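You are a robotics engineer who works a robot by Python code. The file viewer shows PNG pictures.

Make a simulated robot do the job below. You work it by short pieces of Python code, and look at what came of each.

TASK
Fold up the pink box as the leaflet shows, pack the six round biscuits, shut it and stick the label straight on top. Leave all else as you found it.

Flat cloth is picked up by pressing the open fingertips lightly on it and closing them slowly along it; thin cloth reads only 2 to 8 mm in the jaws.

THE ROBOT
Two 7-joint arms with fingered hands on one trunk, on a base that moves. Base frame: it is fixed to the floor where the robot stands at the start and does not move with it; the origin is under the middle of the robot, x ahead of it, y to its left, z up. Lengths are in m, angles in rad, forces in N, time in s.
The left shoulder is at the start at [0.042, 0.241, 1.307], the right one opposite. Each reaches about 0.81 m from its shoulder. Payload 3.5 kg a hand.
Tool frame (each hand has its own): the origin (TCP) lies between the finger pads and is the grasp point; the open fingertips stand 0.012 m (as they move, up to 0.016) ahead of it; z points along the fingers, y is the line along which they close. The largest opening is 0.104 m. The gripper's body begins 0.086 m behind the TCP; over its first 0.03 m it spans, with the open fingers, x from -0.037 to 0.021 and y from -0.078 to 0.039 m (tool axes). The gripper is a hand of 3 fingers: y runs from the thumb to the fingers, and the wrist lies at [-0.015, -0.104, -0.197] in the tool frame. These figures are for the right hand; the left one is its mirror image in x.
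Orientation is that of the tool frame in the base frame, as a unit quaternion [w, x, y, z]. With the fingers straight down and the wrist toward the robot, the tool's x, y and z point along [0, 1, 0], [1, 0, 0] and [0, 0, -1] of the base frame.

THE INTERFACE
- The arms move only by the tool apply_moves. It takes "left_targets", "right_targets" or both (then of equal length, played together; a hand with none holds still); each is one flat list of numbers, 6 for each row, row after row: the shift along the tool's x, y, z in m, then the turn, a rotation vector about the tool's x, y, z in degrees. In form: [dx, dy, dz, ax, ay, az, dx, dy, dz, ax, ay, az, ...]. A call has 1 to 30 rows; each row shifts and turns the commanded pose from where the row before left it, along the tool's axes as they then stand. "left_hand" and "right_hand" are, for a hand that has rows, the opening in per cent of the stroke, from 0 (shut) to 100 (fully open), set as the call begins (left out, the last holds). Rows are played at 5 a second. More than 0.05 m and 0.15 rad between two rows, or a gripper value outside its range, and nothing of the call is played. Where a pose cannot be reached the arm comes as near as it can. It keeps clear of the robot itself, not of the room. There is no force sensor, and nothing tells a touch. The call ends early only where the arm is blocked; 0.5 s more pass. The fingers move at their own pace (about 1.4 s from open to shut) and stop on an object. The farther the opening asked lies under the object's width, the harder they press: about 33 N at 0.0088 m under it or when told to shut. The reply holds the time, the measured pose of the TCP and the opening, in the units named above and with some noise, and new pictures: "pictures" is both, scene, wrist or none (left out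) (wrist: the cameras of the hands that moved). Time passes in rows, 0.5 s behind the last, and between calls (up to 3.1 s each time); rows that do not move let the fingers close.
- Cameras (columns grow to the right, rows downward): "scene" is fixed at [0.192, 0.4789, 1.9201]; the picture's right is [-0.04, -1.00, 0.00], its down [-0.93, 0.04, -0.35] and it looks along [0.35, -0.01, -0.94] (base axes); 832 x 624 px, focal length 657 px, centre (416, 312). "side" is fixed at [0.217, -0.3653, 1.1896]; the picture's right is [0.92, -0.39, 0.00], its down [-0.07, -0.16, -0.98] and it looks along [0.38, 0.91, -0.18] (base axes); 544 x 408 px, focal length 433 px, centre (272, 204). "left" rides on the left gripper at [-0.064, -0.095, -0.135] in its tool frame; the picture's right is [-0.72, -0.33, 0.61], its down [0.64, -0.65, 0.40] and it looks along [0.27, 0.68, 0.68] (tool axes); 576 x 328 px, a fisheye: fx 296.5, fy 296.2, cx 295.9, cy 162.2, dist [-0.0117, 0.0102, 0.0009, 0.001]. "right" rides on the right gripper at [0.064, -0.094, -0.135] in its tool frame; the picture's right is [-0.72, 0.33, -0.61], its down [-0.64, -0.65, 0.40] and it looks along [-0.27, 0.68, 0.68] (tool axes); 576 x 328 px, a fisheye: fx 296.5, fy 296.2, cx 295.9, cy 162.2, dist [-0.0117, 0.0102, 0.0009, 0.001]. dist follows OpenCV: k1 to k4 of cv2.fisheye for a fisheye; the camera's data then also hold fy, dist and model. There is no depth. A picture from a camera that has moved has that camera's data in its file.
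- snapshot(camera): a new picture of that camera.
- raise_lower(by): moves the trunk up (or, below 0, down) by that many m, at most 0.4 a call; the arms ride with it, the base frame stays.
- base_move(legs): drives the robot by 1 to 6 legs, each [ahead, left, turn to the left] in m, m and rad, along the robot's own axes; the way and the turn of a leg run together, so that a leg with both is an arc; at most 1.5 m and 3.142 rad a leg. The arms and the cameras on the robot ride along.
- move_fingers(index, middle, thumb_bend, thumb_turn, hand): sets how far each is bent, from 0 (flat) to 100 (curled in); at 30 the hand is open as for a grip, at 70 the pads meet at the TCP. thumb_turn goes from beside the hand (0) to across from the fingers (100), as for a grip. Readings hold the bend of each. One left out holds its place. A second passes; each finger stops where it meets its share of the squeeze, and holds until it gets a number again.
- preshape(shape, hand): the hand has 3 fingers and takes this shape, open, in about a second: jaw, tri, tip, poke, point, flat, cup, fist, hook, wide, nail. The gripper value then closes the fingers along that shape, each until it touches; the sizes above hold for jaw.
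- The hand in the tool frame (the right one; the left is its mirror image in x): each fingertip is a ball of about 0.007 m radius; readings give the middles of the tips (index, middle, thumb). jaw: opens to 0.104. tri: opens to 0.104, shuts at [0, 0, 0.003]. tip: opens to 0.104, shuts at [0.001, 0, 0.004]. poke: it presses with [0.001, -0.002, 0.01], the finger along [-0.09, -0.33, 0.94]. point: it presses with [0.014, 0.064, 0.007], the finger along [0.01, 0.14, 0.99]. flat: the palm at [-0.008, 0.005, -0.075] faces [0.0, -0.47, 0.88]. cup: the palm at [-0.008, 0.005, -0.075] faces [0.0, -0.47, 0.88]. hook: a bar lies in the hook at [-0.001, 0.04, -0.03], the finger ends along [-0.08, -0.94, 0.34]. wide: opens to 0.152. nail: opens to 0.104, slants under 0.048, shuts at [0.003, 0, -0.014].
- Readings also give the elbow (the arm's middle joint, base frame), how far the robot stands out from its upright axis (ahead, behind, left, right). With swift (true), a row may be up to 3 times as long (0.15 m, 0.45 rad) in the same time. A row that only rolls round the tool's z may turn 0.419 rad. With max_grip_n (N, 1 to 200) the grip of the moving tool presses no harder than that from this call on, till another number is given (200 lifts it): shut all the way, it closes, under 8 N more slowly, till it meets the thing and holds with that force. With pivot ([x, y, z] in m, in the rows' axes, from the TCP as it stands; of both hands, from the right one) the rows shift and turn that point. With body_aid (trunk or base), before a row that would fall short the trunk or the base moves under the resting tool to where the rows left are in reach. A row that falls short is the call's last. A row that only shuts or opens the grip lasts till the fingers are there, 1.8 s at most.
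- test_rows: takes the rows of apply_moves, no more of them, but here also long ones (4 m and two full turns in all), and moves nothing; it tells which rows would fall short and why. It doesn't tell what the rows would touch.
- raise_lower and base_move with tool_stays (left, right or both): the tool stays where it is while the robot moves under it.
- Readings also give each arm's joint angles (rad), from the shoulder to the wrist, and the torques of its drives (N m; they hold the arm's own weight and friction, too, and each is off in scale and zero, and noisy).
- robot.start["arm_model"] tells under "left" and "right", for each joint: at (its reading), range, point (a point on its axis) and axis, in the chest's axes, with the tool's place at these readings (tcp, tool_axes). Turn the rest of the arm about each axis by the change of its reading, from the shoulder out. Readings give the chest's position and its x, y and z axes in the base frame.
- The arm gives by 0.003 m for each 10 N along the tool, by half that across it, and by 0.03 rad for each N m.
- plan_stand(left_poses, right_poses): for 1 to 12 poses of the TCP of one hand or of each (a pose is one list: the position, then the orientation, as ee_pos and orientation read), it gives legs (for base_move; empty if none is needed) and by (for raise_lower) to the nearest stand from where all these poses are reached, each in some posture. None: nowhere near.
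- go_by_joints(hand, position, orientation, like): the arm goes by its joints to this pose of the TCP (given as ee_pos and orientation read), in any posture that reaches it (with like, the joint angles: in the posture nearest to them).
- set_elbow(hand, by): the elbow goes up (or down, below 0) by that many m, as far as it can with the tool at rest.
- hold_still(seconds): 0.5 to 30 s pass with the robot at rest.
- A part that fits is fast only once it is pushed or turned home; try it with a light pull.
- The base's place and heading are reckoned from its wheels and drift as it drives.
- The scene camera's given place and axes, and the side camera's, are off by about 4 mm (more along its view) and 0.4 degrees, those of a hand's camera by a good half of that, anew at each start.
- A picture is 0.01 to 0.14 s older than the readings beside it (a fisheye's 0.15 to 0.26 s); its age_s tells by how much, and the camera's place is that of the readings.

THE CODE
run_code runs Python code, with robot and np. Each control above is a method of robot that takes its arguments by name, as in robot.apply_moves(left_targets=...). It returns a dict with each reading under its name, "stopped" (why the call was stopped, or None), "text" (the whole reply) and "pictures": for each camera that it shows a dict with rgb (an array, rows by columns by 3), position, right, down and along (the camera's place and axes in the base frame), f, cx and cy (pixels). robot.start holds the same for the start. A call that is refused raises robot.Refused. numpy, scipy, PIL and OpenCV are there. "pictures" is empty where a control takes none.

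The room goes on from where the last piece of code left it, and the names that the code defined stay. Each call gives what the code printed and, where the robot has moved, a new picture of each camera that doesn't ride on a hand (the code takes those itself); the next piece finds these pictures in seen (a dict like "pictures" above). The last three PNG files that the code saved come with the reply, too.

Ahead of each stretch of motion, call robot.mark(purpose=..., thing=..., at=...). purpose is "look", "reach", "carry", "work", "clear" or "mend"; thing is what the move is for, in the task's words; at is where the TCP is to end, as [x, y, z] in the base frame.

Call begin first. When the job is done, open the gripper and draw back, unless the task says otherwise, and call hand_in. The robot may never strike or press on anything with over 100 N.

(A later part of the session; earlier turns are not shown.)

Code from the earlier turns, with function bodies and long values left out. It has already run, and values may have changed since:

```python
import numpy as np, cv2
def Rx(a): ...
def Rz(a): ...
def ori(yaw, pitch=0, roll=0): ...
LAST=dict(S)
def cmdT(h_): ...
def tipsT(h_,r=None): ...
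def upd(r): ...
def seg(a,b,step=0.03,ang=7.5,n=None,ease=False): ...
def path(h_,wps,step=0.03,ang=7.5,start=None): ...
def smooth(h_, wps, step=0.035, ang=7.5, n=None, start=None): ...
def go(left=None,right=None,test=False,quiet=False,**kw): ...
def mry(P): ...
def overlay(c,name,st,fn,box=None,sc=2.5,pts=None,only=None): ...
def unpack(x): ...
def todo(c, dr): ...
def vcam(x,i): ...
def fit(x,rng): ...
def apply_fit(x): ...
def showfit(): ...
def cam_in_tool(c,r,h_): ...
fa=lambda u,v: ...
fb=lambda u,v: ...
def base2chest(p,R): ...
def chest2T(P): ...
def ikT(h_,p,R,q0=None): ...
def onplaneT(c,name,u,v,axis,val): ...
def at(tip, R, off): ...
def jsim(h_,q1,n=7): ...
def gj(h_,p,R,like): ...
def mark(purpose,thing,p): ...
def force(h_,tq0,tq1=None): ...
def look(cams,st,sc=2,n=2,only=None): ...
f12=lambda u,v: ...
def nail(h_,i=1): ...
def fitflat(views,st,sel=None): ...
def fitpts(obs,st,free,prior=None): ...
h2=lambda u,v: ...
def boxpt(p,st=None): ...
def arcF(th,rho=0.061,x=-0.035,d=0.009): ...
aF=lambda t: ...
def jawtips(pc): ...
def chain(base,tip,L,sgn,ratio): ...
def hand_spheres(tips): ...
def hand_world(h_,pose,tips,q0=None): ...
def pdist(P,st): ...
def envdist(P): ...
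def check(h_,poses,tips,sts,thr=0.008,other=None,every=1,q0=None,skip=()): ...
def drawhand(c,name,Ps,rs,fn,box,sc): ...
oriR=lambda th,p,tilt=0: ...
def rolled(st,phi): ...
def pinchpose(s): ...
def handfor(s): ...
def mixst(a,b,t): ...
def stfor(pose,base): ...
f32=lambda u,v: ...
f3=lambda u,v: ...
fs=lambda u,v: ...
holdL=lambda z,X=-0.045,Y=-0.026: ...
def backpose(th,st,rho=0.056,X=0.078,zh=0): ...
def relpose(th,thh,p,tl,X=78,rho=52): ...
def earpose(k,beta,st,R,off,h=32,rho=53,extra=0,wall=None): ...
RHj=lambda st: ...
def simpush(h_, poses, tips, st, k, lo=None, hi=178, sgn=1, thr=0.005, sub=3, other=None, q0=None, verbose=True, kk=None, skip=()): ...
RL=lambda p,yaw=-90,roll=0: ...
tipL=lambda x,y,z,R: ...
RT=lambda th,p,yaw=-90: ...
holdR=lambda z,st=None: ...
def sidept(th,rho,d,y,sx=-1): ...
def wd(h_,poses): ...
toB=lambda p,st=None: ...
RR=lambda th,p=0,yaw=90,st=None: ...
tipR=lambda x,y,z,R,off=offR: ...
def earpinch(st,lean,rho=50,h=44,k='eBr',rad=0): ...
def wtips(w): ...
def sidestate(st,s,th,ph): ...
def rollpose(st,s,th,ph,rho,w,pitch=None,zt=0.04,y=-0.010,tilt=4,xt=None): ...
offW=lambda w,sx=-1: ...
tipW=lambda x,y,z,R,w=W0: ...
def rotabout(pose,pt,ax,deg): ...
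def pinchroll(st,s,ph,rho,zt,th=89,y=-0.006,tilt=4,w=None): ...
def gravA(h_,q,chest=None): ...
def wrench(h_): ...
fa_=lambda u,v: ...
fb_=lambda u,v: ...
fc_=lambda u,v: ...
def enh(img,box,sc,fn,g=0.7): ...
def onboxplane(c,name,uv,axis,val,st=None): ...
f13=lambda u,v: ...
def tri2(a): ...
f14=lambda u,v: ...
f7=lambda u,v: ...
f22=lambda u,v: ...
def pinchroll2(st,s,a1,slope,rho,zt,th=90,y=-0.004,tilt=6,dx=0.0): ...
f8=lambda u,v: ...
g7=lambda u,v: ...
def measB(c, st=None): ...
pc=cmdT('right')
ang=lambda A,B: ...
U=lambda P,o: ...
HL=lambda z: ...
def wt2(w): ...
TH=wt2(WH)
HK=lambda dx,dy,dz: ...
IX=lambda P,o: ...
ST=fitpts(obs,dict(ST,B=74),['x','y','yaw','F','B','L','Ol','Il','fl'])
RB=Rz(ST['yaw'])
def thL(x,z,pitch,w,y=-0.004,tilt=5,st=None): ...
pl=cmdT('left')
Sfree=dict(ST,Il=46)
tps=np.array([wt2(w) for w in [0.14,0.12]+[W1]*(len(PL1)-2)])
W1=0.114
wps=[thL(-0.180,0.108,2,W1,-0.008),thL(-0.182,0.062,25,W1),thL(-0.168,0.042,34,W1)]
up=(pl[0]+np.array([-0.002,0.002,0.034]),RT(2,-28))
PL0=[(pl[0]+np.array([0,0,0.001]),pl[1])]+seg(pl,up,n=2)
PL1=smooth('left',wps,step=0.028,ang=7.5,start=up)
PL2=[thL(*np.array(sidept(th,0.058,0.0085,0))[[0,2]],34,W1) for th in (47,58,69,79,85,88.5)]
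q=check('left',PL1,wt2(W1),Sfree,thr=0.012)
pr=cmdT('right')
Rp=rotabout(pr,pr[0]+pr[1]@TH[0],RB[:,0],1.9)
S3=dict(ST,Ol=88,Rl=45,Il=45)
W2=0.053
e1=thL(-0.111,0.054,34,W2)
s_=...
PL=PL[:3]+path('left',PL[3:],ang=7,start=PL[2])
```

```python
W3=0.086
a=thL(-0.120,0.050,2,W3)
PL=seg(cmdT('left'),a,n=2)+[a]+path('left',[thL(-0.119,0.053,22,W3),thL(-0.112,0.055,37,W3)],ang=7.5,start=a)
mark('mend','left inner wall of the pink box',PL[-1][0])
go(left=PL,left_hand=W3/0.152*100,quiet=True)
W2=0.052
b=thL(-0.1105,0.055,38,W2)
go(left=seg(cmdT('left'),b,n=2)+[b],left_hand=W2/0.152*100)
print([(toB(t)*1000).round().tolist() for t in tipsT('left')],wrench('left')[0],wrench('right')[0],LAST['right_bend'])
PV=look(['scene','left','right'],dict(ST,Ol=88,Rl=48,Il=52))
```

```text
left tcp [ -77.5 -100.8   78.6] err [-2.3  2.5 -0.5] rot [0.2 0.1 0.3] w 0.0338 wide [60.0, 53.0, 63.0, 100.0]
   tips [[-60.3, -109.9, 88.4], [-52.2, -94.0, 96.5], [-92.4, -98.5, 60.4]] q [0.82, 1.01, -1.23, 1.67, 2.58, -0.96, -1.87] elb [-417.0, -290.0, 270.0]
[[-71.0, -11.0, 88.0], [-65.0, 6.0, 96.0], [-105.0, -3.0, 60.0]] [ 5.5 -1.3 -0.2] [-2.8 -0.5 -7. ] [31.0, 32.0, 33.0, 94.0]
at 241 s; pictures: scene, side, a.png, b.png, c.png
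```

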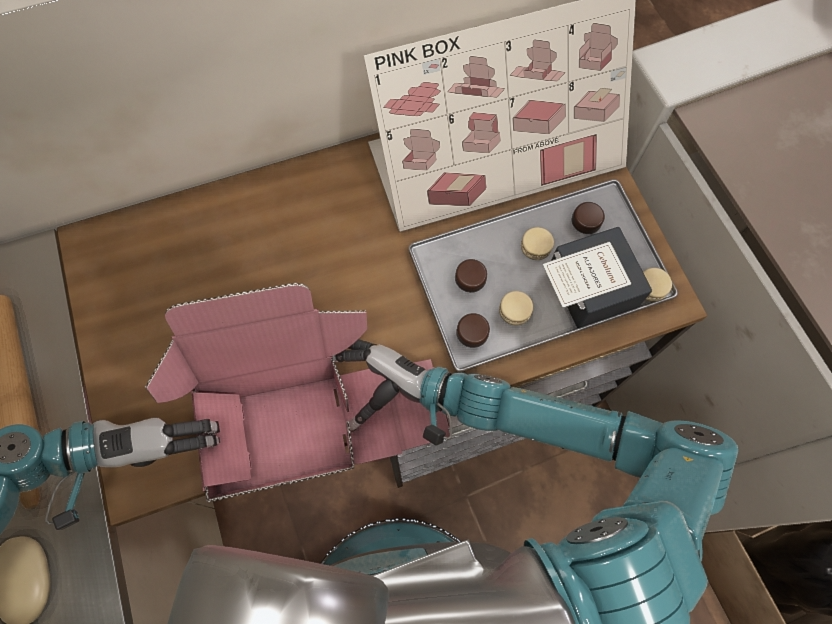

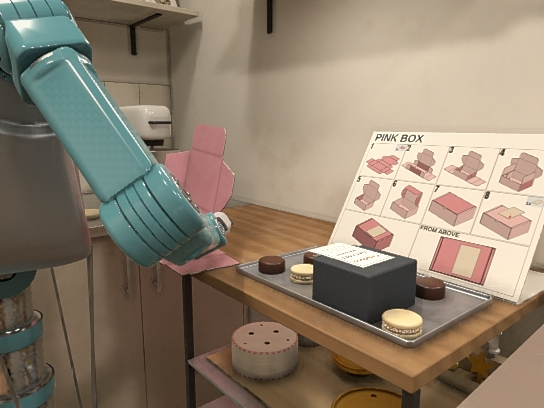

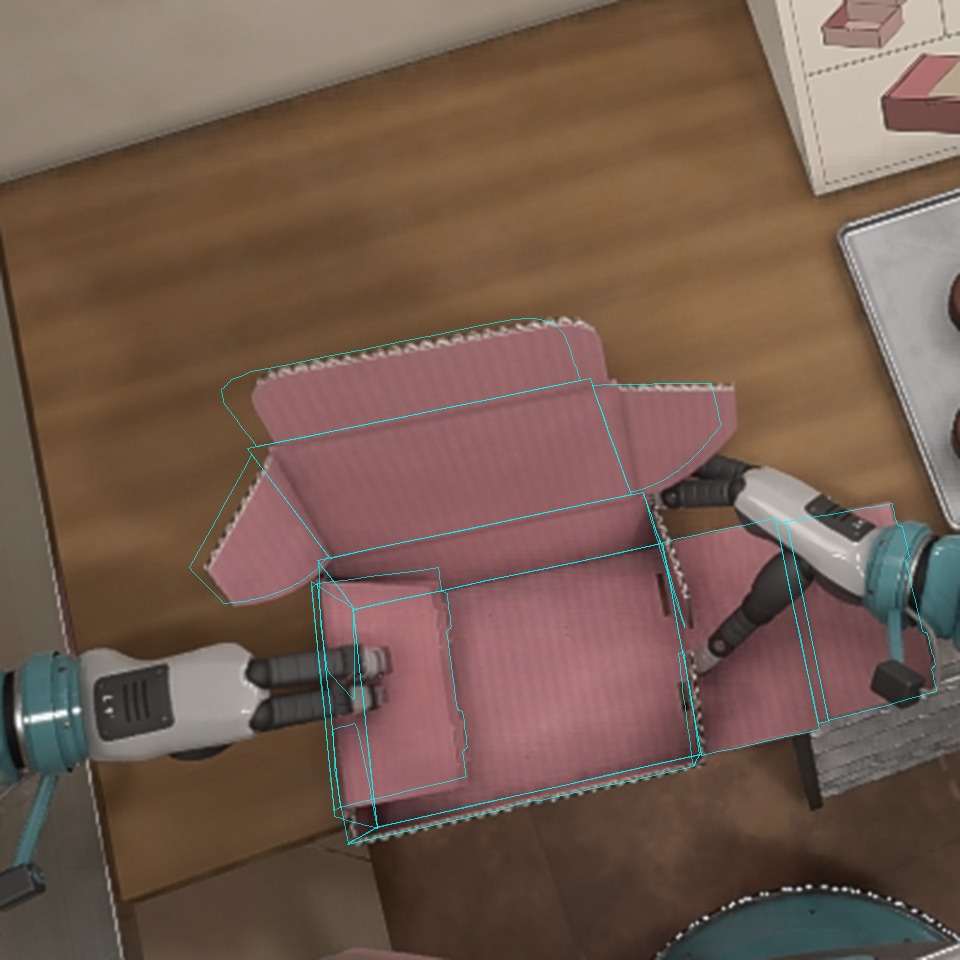

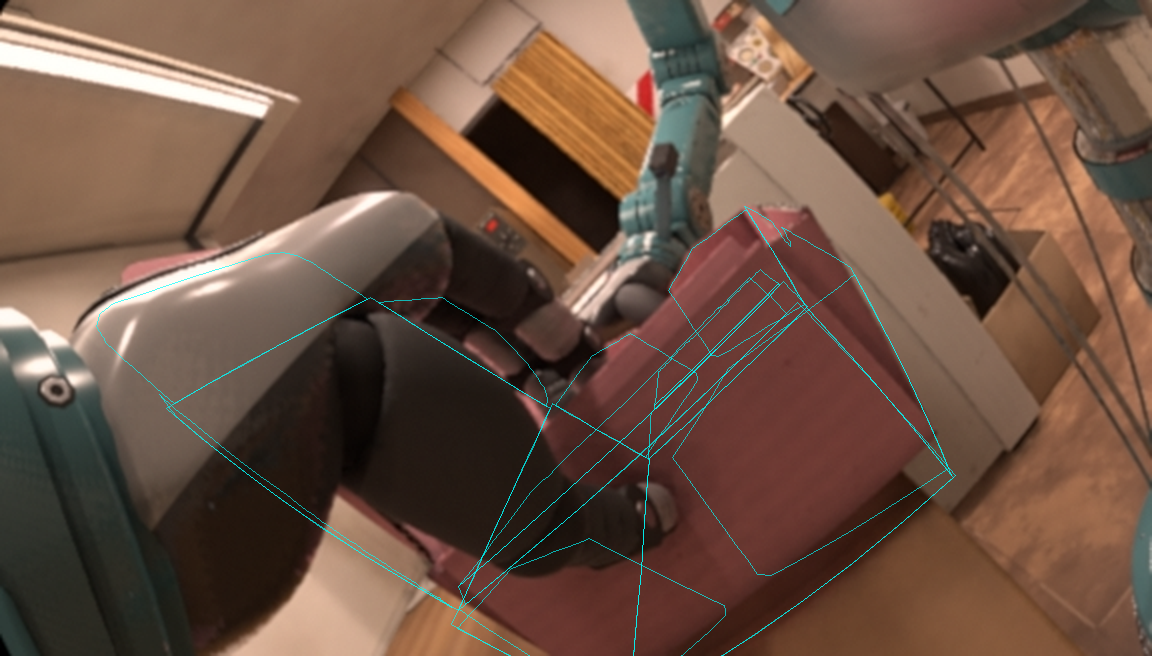

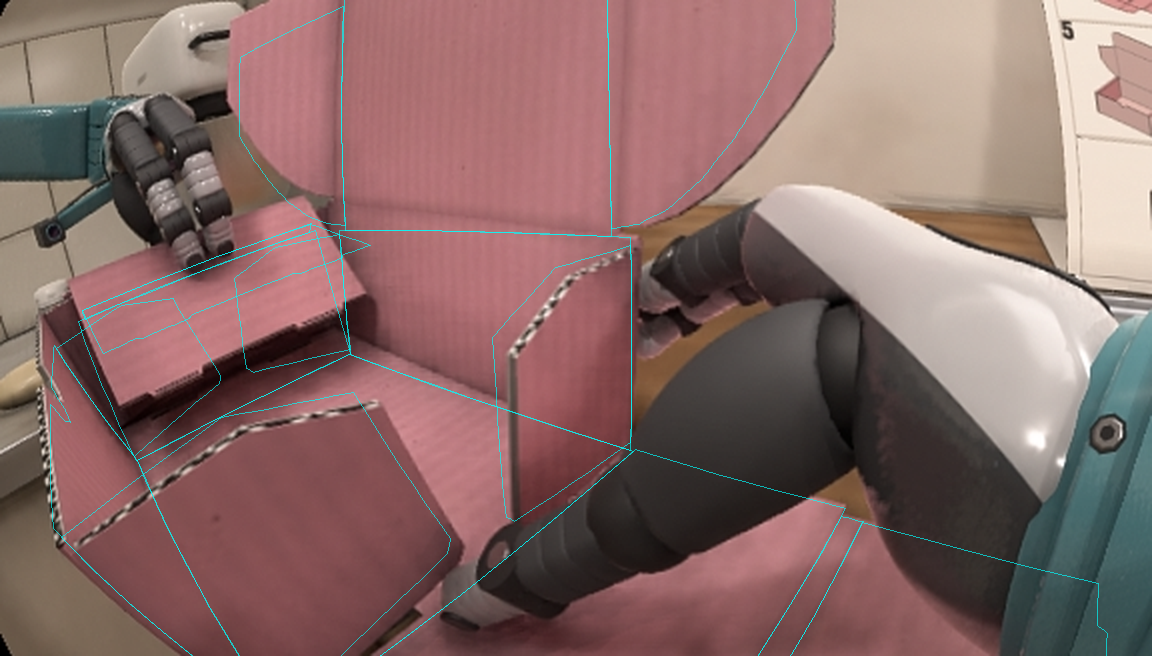

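```python
W2=0.049
PL=path('left',[thL(-0.1115,0.047,30,W2),thL(-0.111,0.049,17,W2),thL(-0.1105,0.050,5,W2)],ang=7,step=0.012)
go(left=PL,left_hand=W2/0.152*100,max_grip_n=15)
print([(toB(t)*1000).round().tolist() for t in tipsT('left')],wrench('left')[0],wrench('right')[0],LAST['right_bend'])
PV=look(['scene','left','right'],dict(ST,Ol=89,Rl=50,Il=76))
```

```text
left tcp [ -67.1 -101.5   54.6] err [ 0.   1.3 -2.7] rot [0.2 0.  0.3] w 0.0477 wide [52.0, 52.0, 51.0, 100.0]
   tips [[-38.4, -111.0, 52.1], [-36.0, -94.4, 54.2], [-98.7, -96.9, 48.6]] q [1.21, 0.96, -1.57, 1.97, 1.74, -0.77, -0.95] elb [-407.0, -250.0, 314.0]
[[-49.0, -9.0, 52.0], [-49.0, 7.0, 54.0], [-111.0, -3.0, 49.0]] [ 1.  -0.7 -0.5] [-2.8  0.7 -7.4] [31.0, 33.0, 32.0, 94.0]
at 243 s; pictures: scene, side, a.png, b.png, c.png
```

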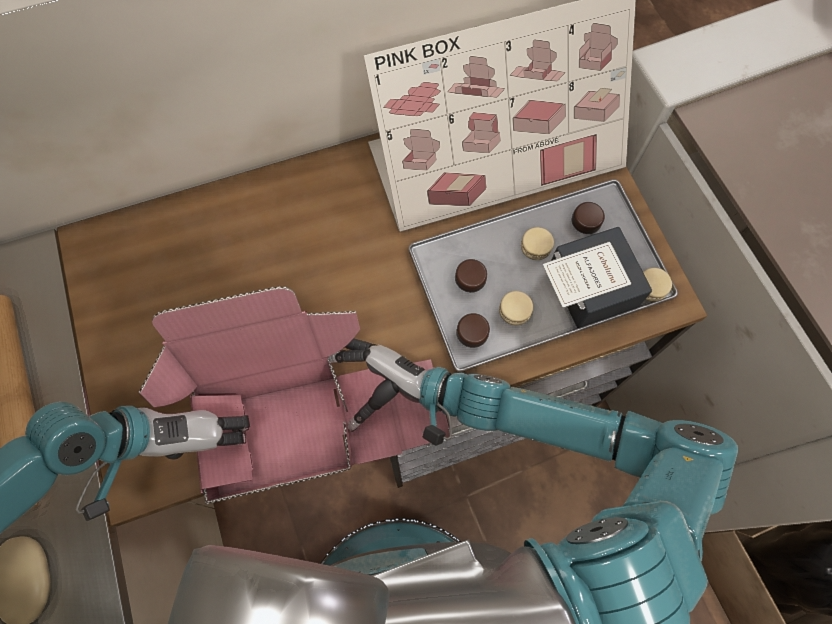

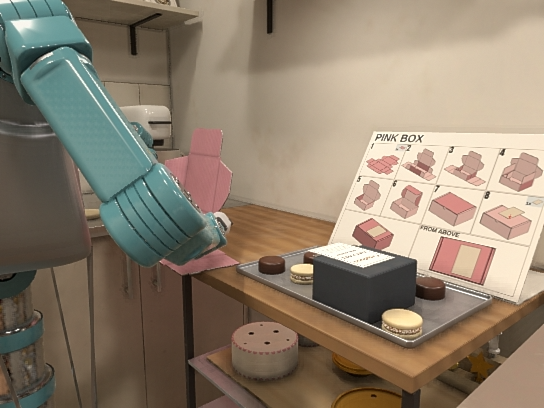

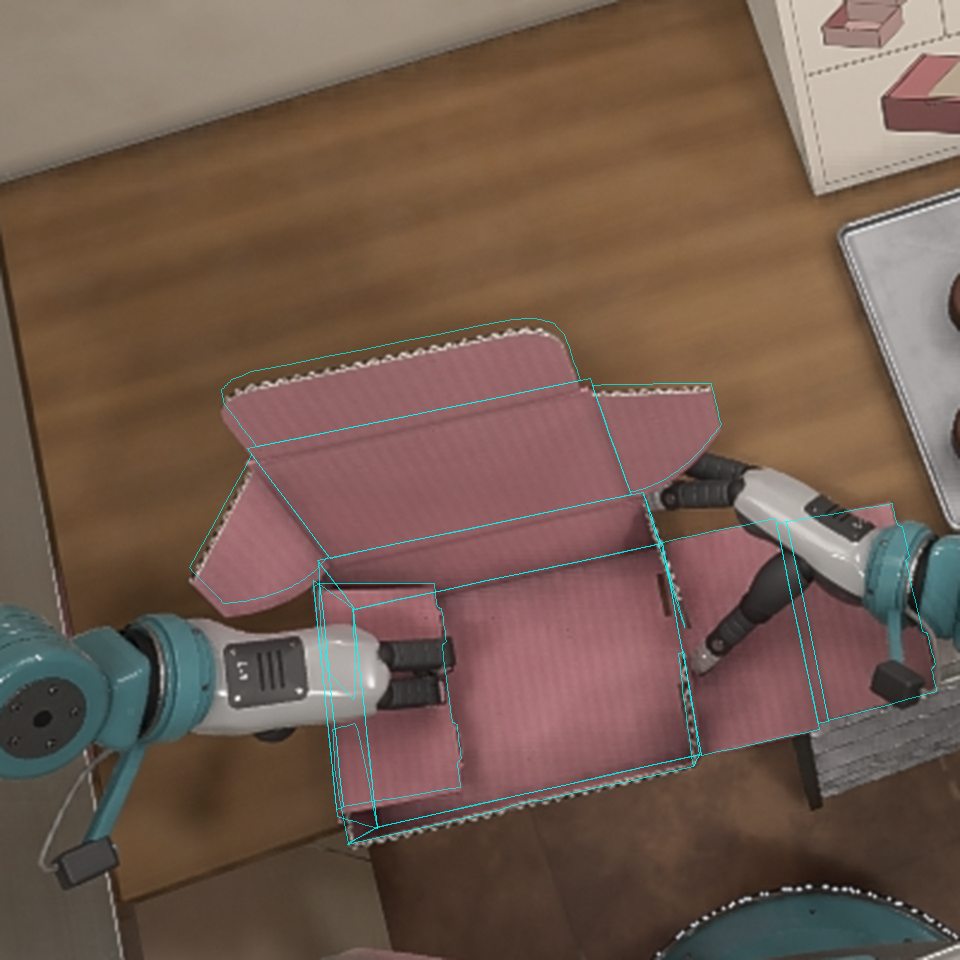

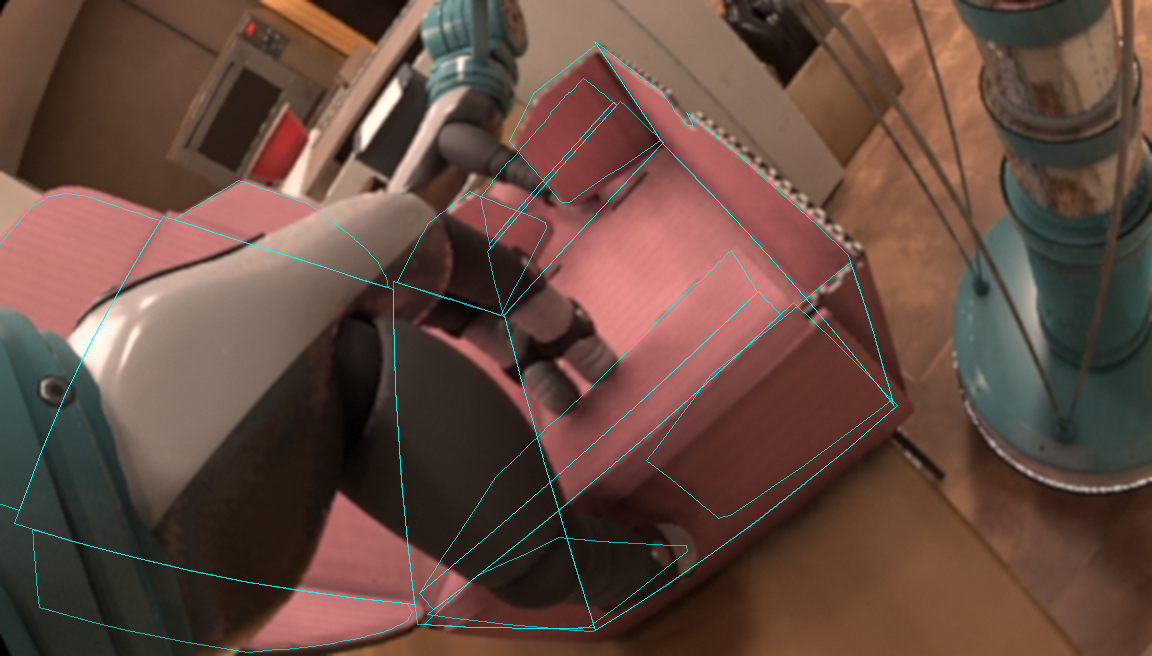

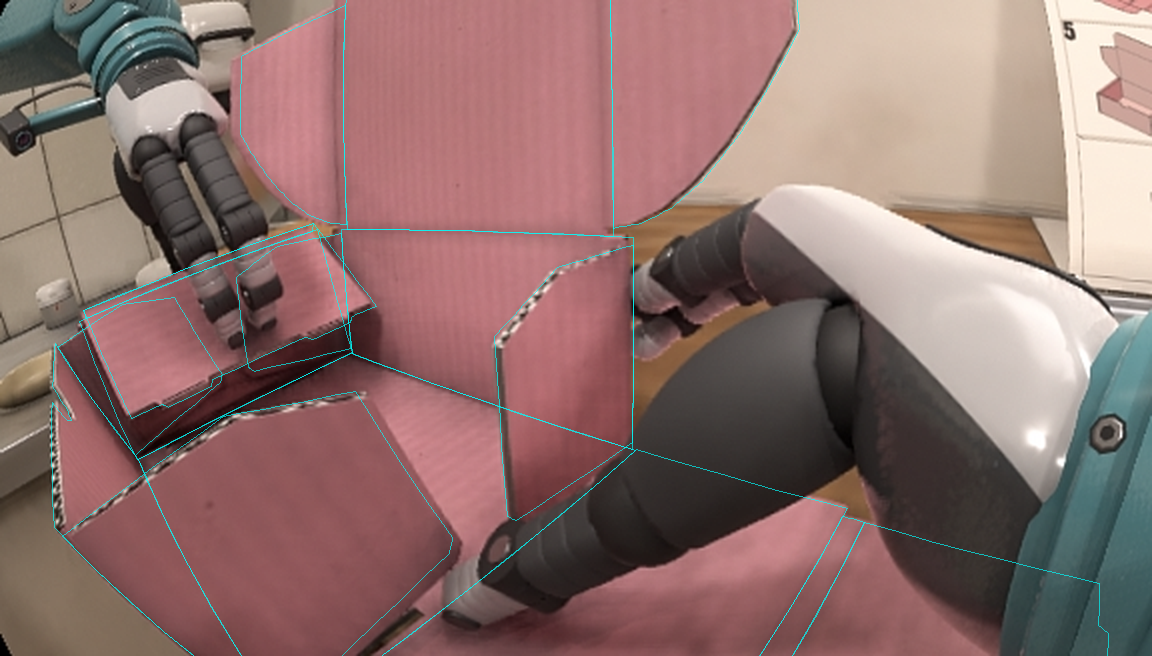

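```python
PL=seg(cmdT('left'),thL(-0.111,0.044,-5,W2),n=3)
go(left=PL)
print([(toB(t)*1000).round().tolist() for t in tipsT('left')],wrench('left')[0],wrench('right')[0],LAST['right_bend'])
PV=look(['scene','left','right'],dict(ST,Ol=89,Rl=50,Il=87))
```

```text
left tcp [-64.4 -99.   49.8] err [2.4 3.3 4.1] rot [ 0.2 -0.6 -0. ] w 0.047 wide [53.0, 54.0, 51.0, 100.0]
   tips [[-36.6, -107.6, 42.8], [-35.1, -91.9, 45.7], [-97.9, -94.7, 49.2]] q [1.28, 0.88, -1.63, 2.0, 1.51, -0.85, -0.69] elb [-394.0, -226.0, 320.0]
[[-48.0, -6.0, 43.0], [-48.0, 10.0, 46.0], [-110.0, -0.0, 49.0]] [  0.2   0.6 -10.2] [-0.3 -1.3 -6.2] [31.0, 33.0, 32.0, 94.0]
at 244 s; pictures: scene, side, a.png, b.png, c.png
```

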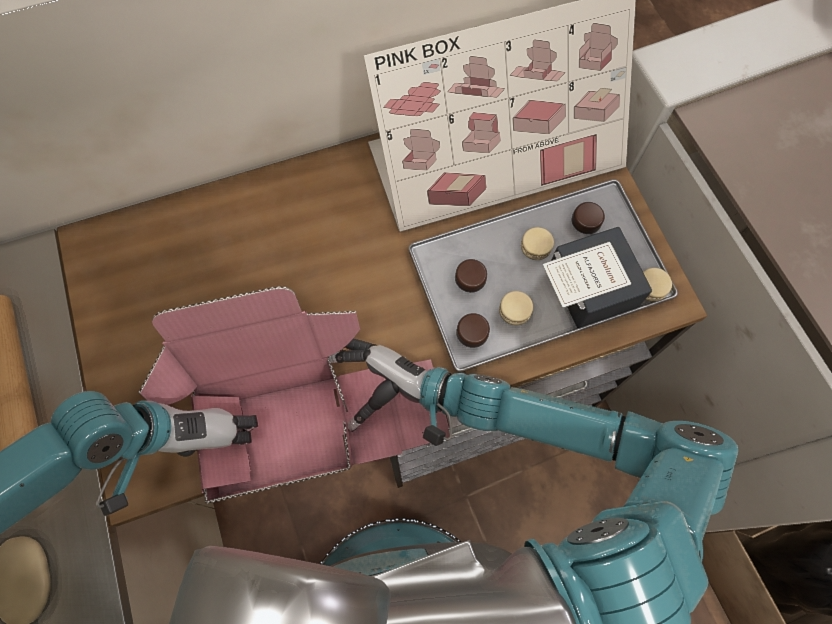

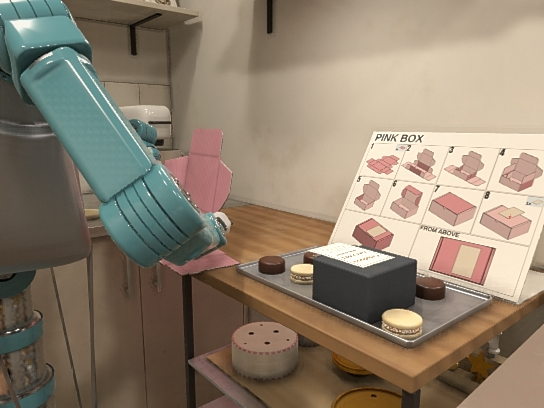

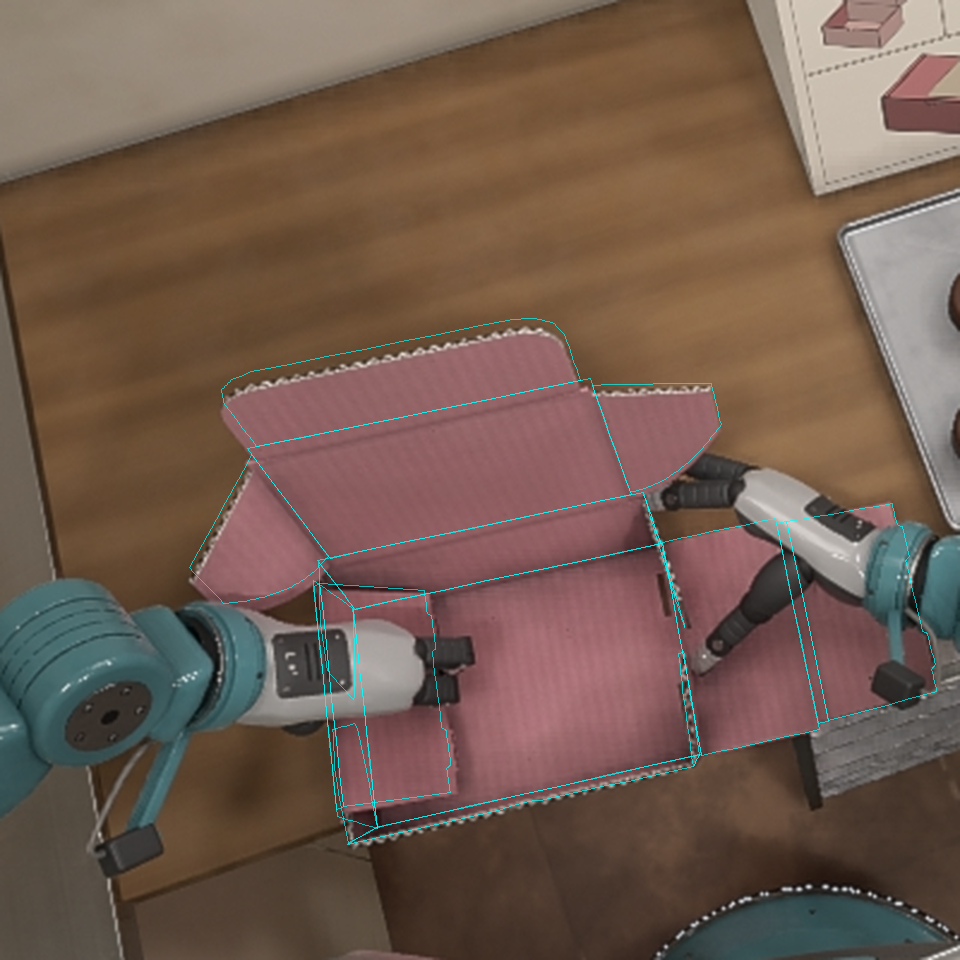

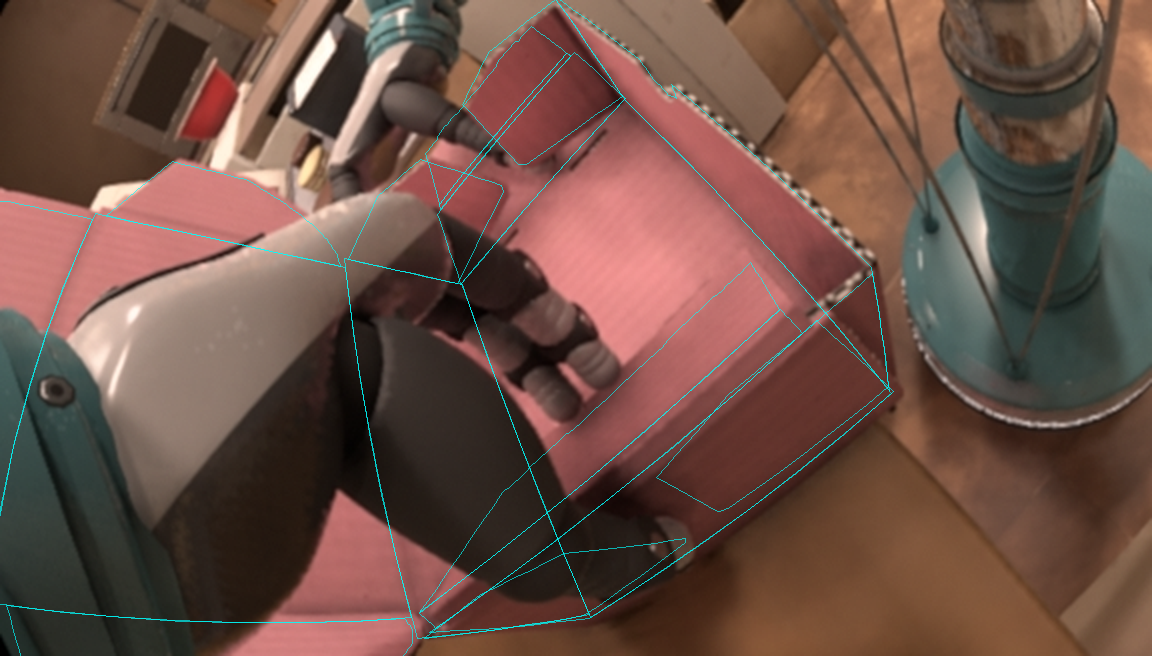

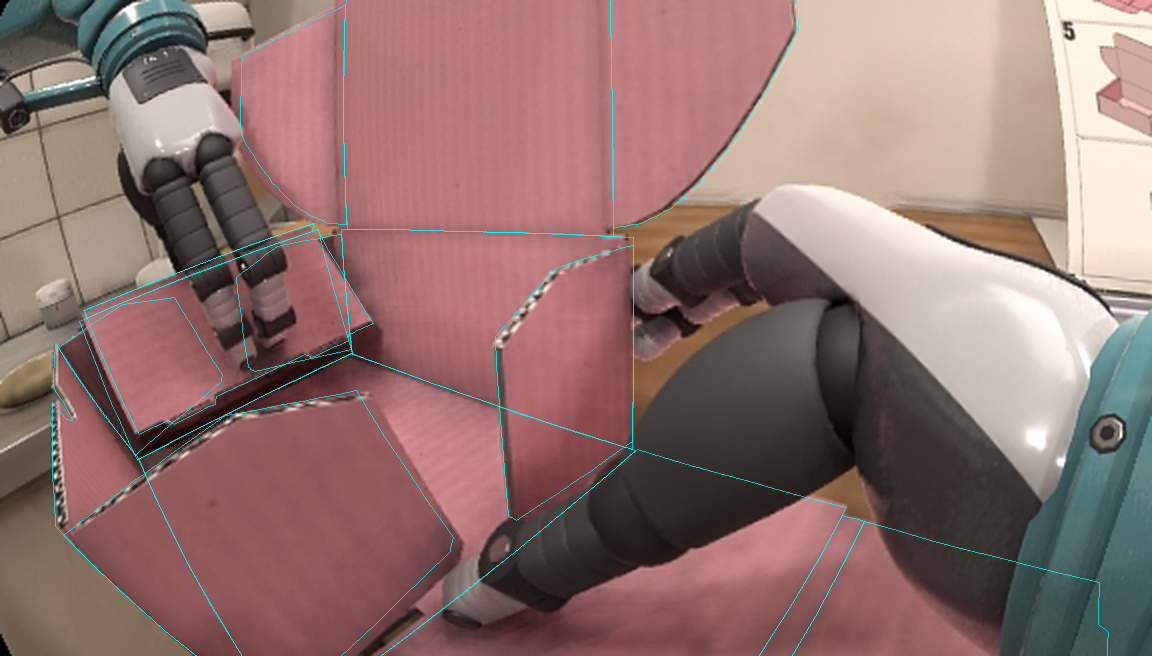

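```python
OLD=dict(x=28.8,y=-105.6,yaw=-4.5)
def rebase(pose,a,b): return boxpt(toB(pose[0],a),b),Rz(b['yaw']-a['yaw'])@pose[1]
TPo=np.array([[0.0141,0.098,-0.0262],[-0.0108,0.1025,-0.0169],[-0.024,-0.0745,-0.011]])
SP=rebase(pc,OLD,ST);piv=SP[0]+SP[1]@TPo[0]
SP=rotabout(SP,piv,RB[:,0],1.6)
def spv(dx,dy,dz,yaw):
    p,R=rotabout(SP,piv,np.array([0,0,1.]),yaw);return p+RB@np.array([dx,dy,dz]),R
show=lambda P,T:[(toB(P[0]+P[1]@t)*1000).round().tolist() for t in T]
print(show(SP,TPo),show(spv(0.03,0.012,0,6),TPo),show(spv(0.03,0.012,0,6),TH))
pr=cmdT('right')
r1=(pr[0]+RB@np.array([0.008,0.005,0.012]),pr[1]);r2=(pr[0]+RB@np.array([0.040,0.002,0.022]),pr[1])
PRa=smooth('right',[r1,r2,spv(0.048,0.012,0.004,6)],step=0.02,ang=7)
S4=dict(ST,Ol=89,Rl=50,Il=85)
q=check('right',PRa,TH,S4,thr=0.012)
PRb=[spv(0.028,0.013,0,8),spv(0.010,0.013,0,8.5),spv(-0.001,0.012,0,9),spv(-0.001,0.007,0,7),spv(-0.001,0.002,0,5),spv(-0.0005,0,0,3),spv(0,0,0,1.2),SP]
q=check('right',PRb,TPo,[S4]*3+[dict(S4,B=84)]+[dict(S4,B=88)]*4,thr=0.012,q0=q)
```

```text
[[98.0, 86.0, 58.0], [99.0, 86.0, 31.0], [96.0, -91.0, 49.0]] [[128.0, 98.0, 58.0], [129.0, 98.0, 31.0], [144.0, -78.0, 49.0]] [[109.0, 58.0, 47.0], [115.0, 55.0, 31.0], [123.0, -65.0, 64.0]]
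0   B/index3 10, eBr/index3 10, fr/index1 4, Or/thumb3 3, table/thumb3 6
1   fr/index2 11, Or/thumb3 9, table/thumb3 12
2   
3   
4   
5   
6   
7  [-0.0, 0.9, -0.6, 2.2, 0.8, -0.4, 1.3] 
0   
1   B/index3 10, eBr/index3 10, fr/index2 8
2   B/index2 2, L/index3 9, eBr/index2 2, fr/index2 3
3   F/thumb3 7, B/index2 2, L/index2 10, eFr/thumb3 7, eBr/index2 2, fr/index2 4
4   F/thumb3 3, B/index2 1, L/index2 10, eFr/thumb3 3, eBr/index2 1, fr/index2 4
5   F/thumb3 1, B/index2 0, L/index3 9, eFr/thumb3 1, eBr/index2 0, fr/index2 4
6   F/thumb3 -2, B/index2 0, L/index3 9, eFr/thumb3 -2, eBr/index2 0, fr/index2 5
7  [-0.2, 0.5, -0.5, 2.2, 0.4, -0.6, 1.3] F/thumb3 -4, B/index2 -0, L/index3 9, eFr/thumb3 -4, eBr/index2 -0, fr/index2 5
at 244 s; pictures: none, as the robot has not moved
```

```python
PRb=[spv(0.030,0.013,0,8),spv(0.012,0.013,0,8.5),spv(-0.002,0.012,0,9),spv(-0.003,0.007,0,7.5),spv(-0.003,0.002,0,6),spv(-0.002,0,0,4),spv(-0.0015,0,0,2.2),spv(-0.001,0,0,0.8)]
mark('mend','front and back wall of the pink box',SP[0])
go(right=PRa,max_grip_n=12,quiet=True)
r=upd(robot.move_fingers(index=1,middle=3,thumb_bend=0,hand='right'))
print(LAST['right_bend'],LAST['right_fingertips'])
go(right=PRb)
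print([(toB(t)*1000).round().tolist() for t in tipsT('right')],wrench('left')[0],wrench('right')[0],LAST['right_bend'])
PV=look(['scene','left','right'],dict(S4,B=88))
```

```text
[15.0, 14.0, 4.0, 100.0] [[0.0101, 0.0809, -0.0105], [-0.0105, 0.087, -0.0078], [-0.0025, -0.0755, -0.006]]
right tcp [  88.4 -132.1   53.2] err [ 0.9 -0.6  0.2] rot [0.1 0.1 0.6] w 0.1614 fingers [0.0, 4.0, 4.0, 100.0]
   tips [[117.6, -37.3, 54.8], [118.0, -35.7, 31.1], [90.5, -210.3, 66.0]] q [0.01, 0.7, -0.78, 2.18, 0.19, -0.48, 1.74] elb [482.0, -421.0, 148.0]
[[96.0, 83.0, 55.0], [97.0, 84.0, 31.0], [91.0, -92.0, 66.0]] [ 2.1 -0.1 -5.9] [-5.1  2.3 -1.8] [0.0, 4.0, 4.0, 100.0]
at 249 s; pictures: scene, side, a.png, b.png, c.png
```

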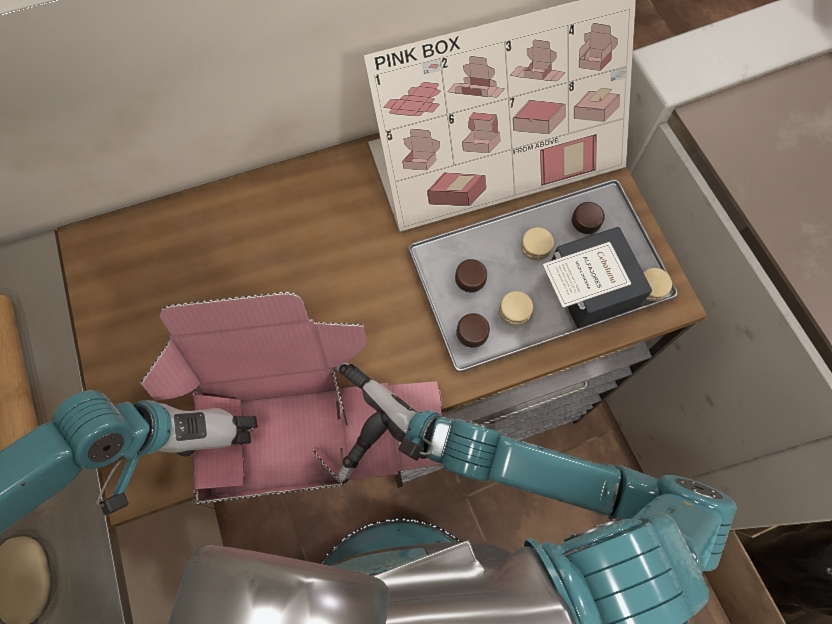

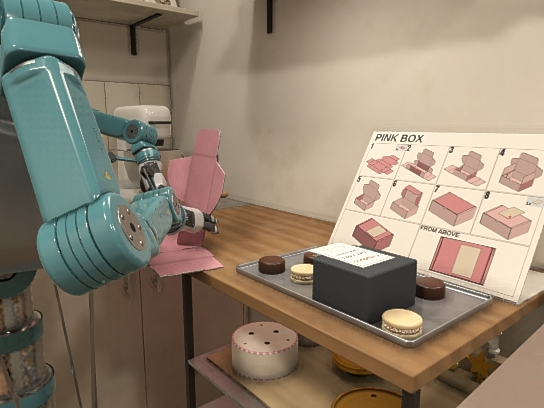

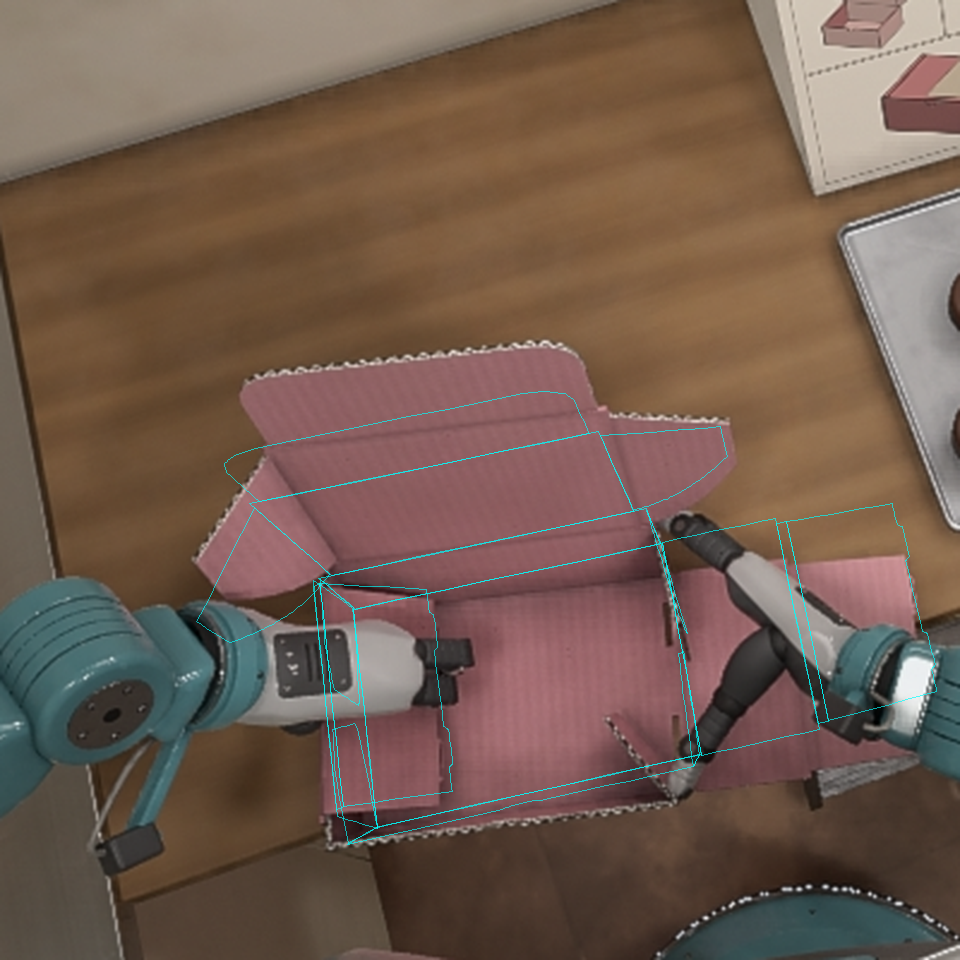

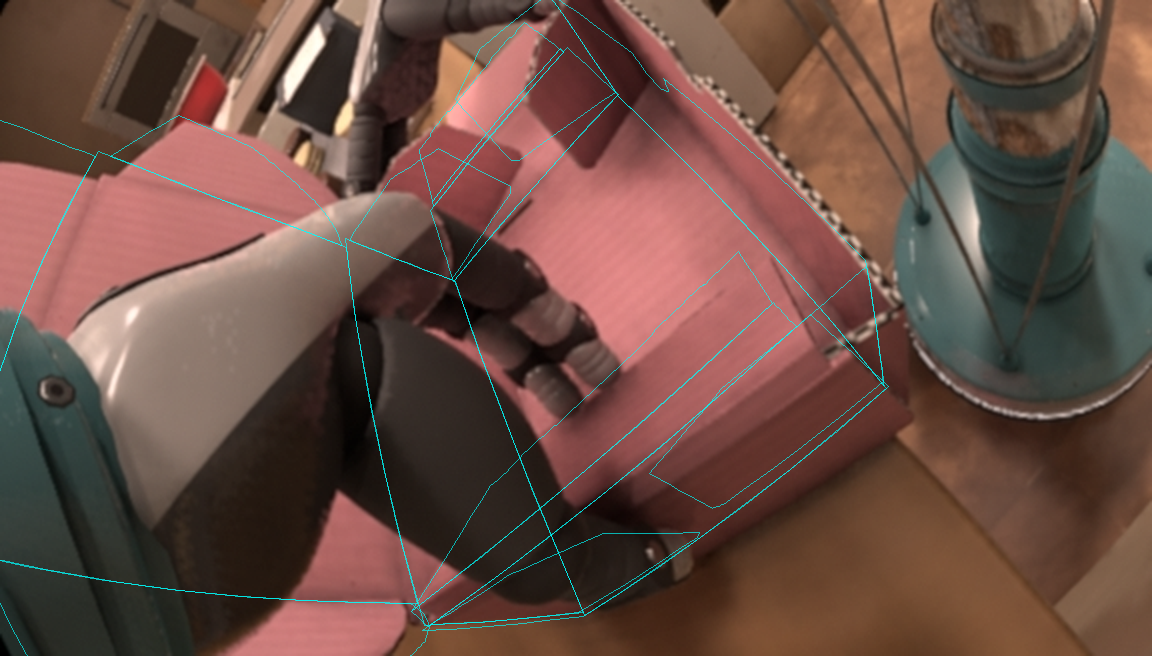

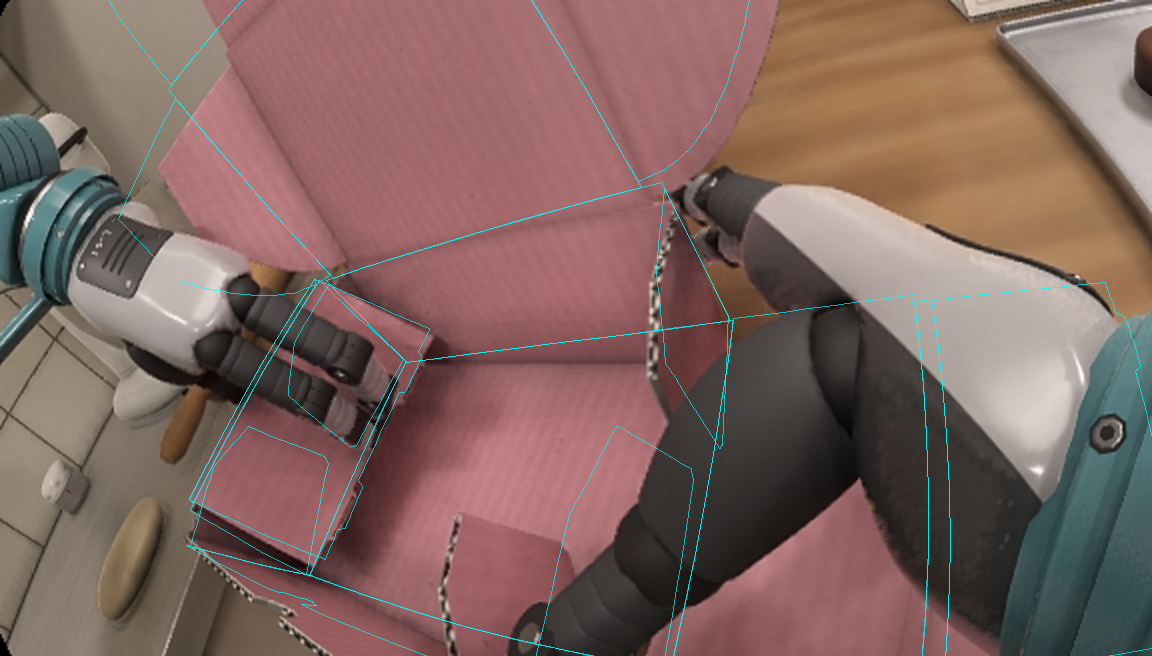

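```python
cs_,cl_,cr_=PV['scene'],PV['left'],PV['right']
obs=[(cs_,'scene','Ir',(255.6,63.8),fs(904,556)),(cs_,'scene','Or',(177.7,-70.8),fs(808,777)),
(cs_,'scene','F',(-100.7,-142.7),fs(329,846)),(cs_,'scene','F',(100.7,-142.7),fs(677,799)),(cs_,'scene','eFr',(165.7,-124.7),fs(609,718)),
(cs_,'scene','L',(93,279),fs(607,407)),(cs_,'scene','L',(-93,279),fs(266,451)),(cs_,'scene','fl',(-156.8,250),fs(196,560)),
(cl_,'left','Il',(-255.6,-63.8),h2(776,260)),(cl_,'left','F',(-100.7,-142.7),h2(903,305)),(cl_,'left','Ol',(-177.7,-70.8),h2(845,353)),
(cr_,'right','Il',(-255.6,63.8),h2(435,338)),(cr_,'right','F',(-100.7,-142.7),h2(188,545)),(cr_,'right','B',(100.7,143),h2(682,197)),(cr_,'right','L',(-93,143),h2(345,265))]
ST=fitpts(obs,dict(S4,yaw=-13,eFr=120),['x','y','yaw','F','B','L','Ol','Il','eFr']);RB=Rz(ST['yaw'])
print([(toB(t)*1000).round().tolist() for t in tipsT('right')],[(toB(t)*1000).round().tolist() for t in tipsT('left')])
for i,k in enumerate(('scene','left','right')): overlay(PV[k],k,ST,'abc'[i]+'.png',box={'scene':(60,150,460,550)}.get(k),sc=2.4 if k=='scene' else 2)
```

```text
{'x': 6.9, 'y': -118.4, 'yaw': -12.8, 'F': 77.8, 'B': 76.8, 'L': 2.9, 'Ol': 88.6, 'Il': 86.3, 'eFr': 125.0} res [ 1.3  0.2  1.2  0.7 -1.   0.6  0.2  2.5 -0.1 -0.2  0.8  1.  -1.3 -1.4 -0.1  0.2 -1.6  1.1 -1.7 -2.1 -0.9 -0.5 -3.4  0.7 -4.3 -2.8 -4.9  0.3  3.4 -1.2]
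[[90.0, 104.0, 55.0], [90.0, 105.0, 31.0], [102.0, -71.0, 66.0]] [[-46.0, -0.0, 39.0], [-47.0, 17.0, 41.0], [-112.0, -1.0, 47.0]]
at 249 s; pictures: a.png, b.png, c.png
```

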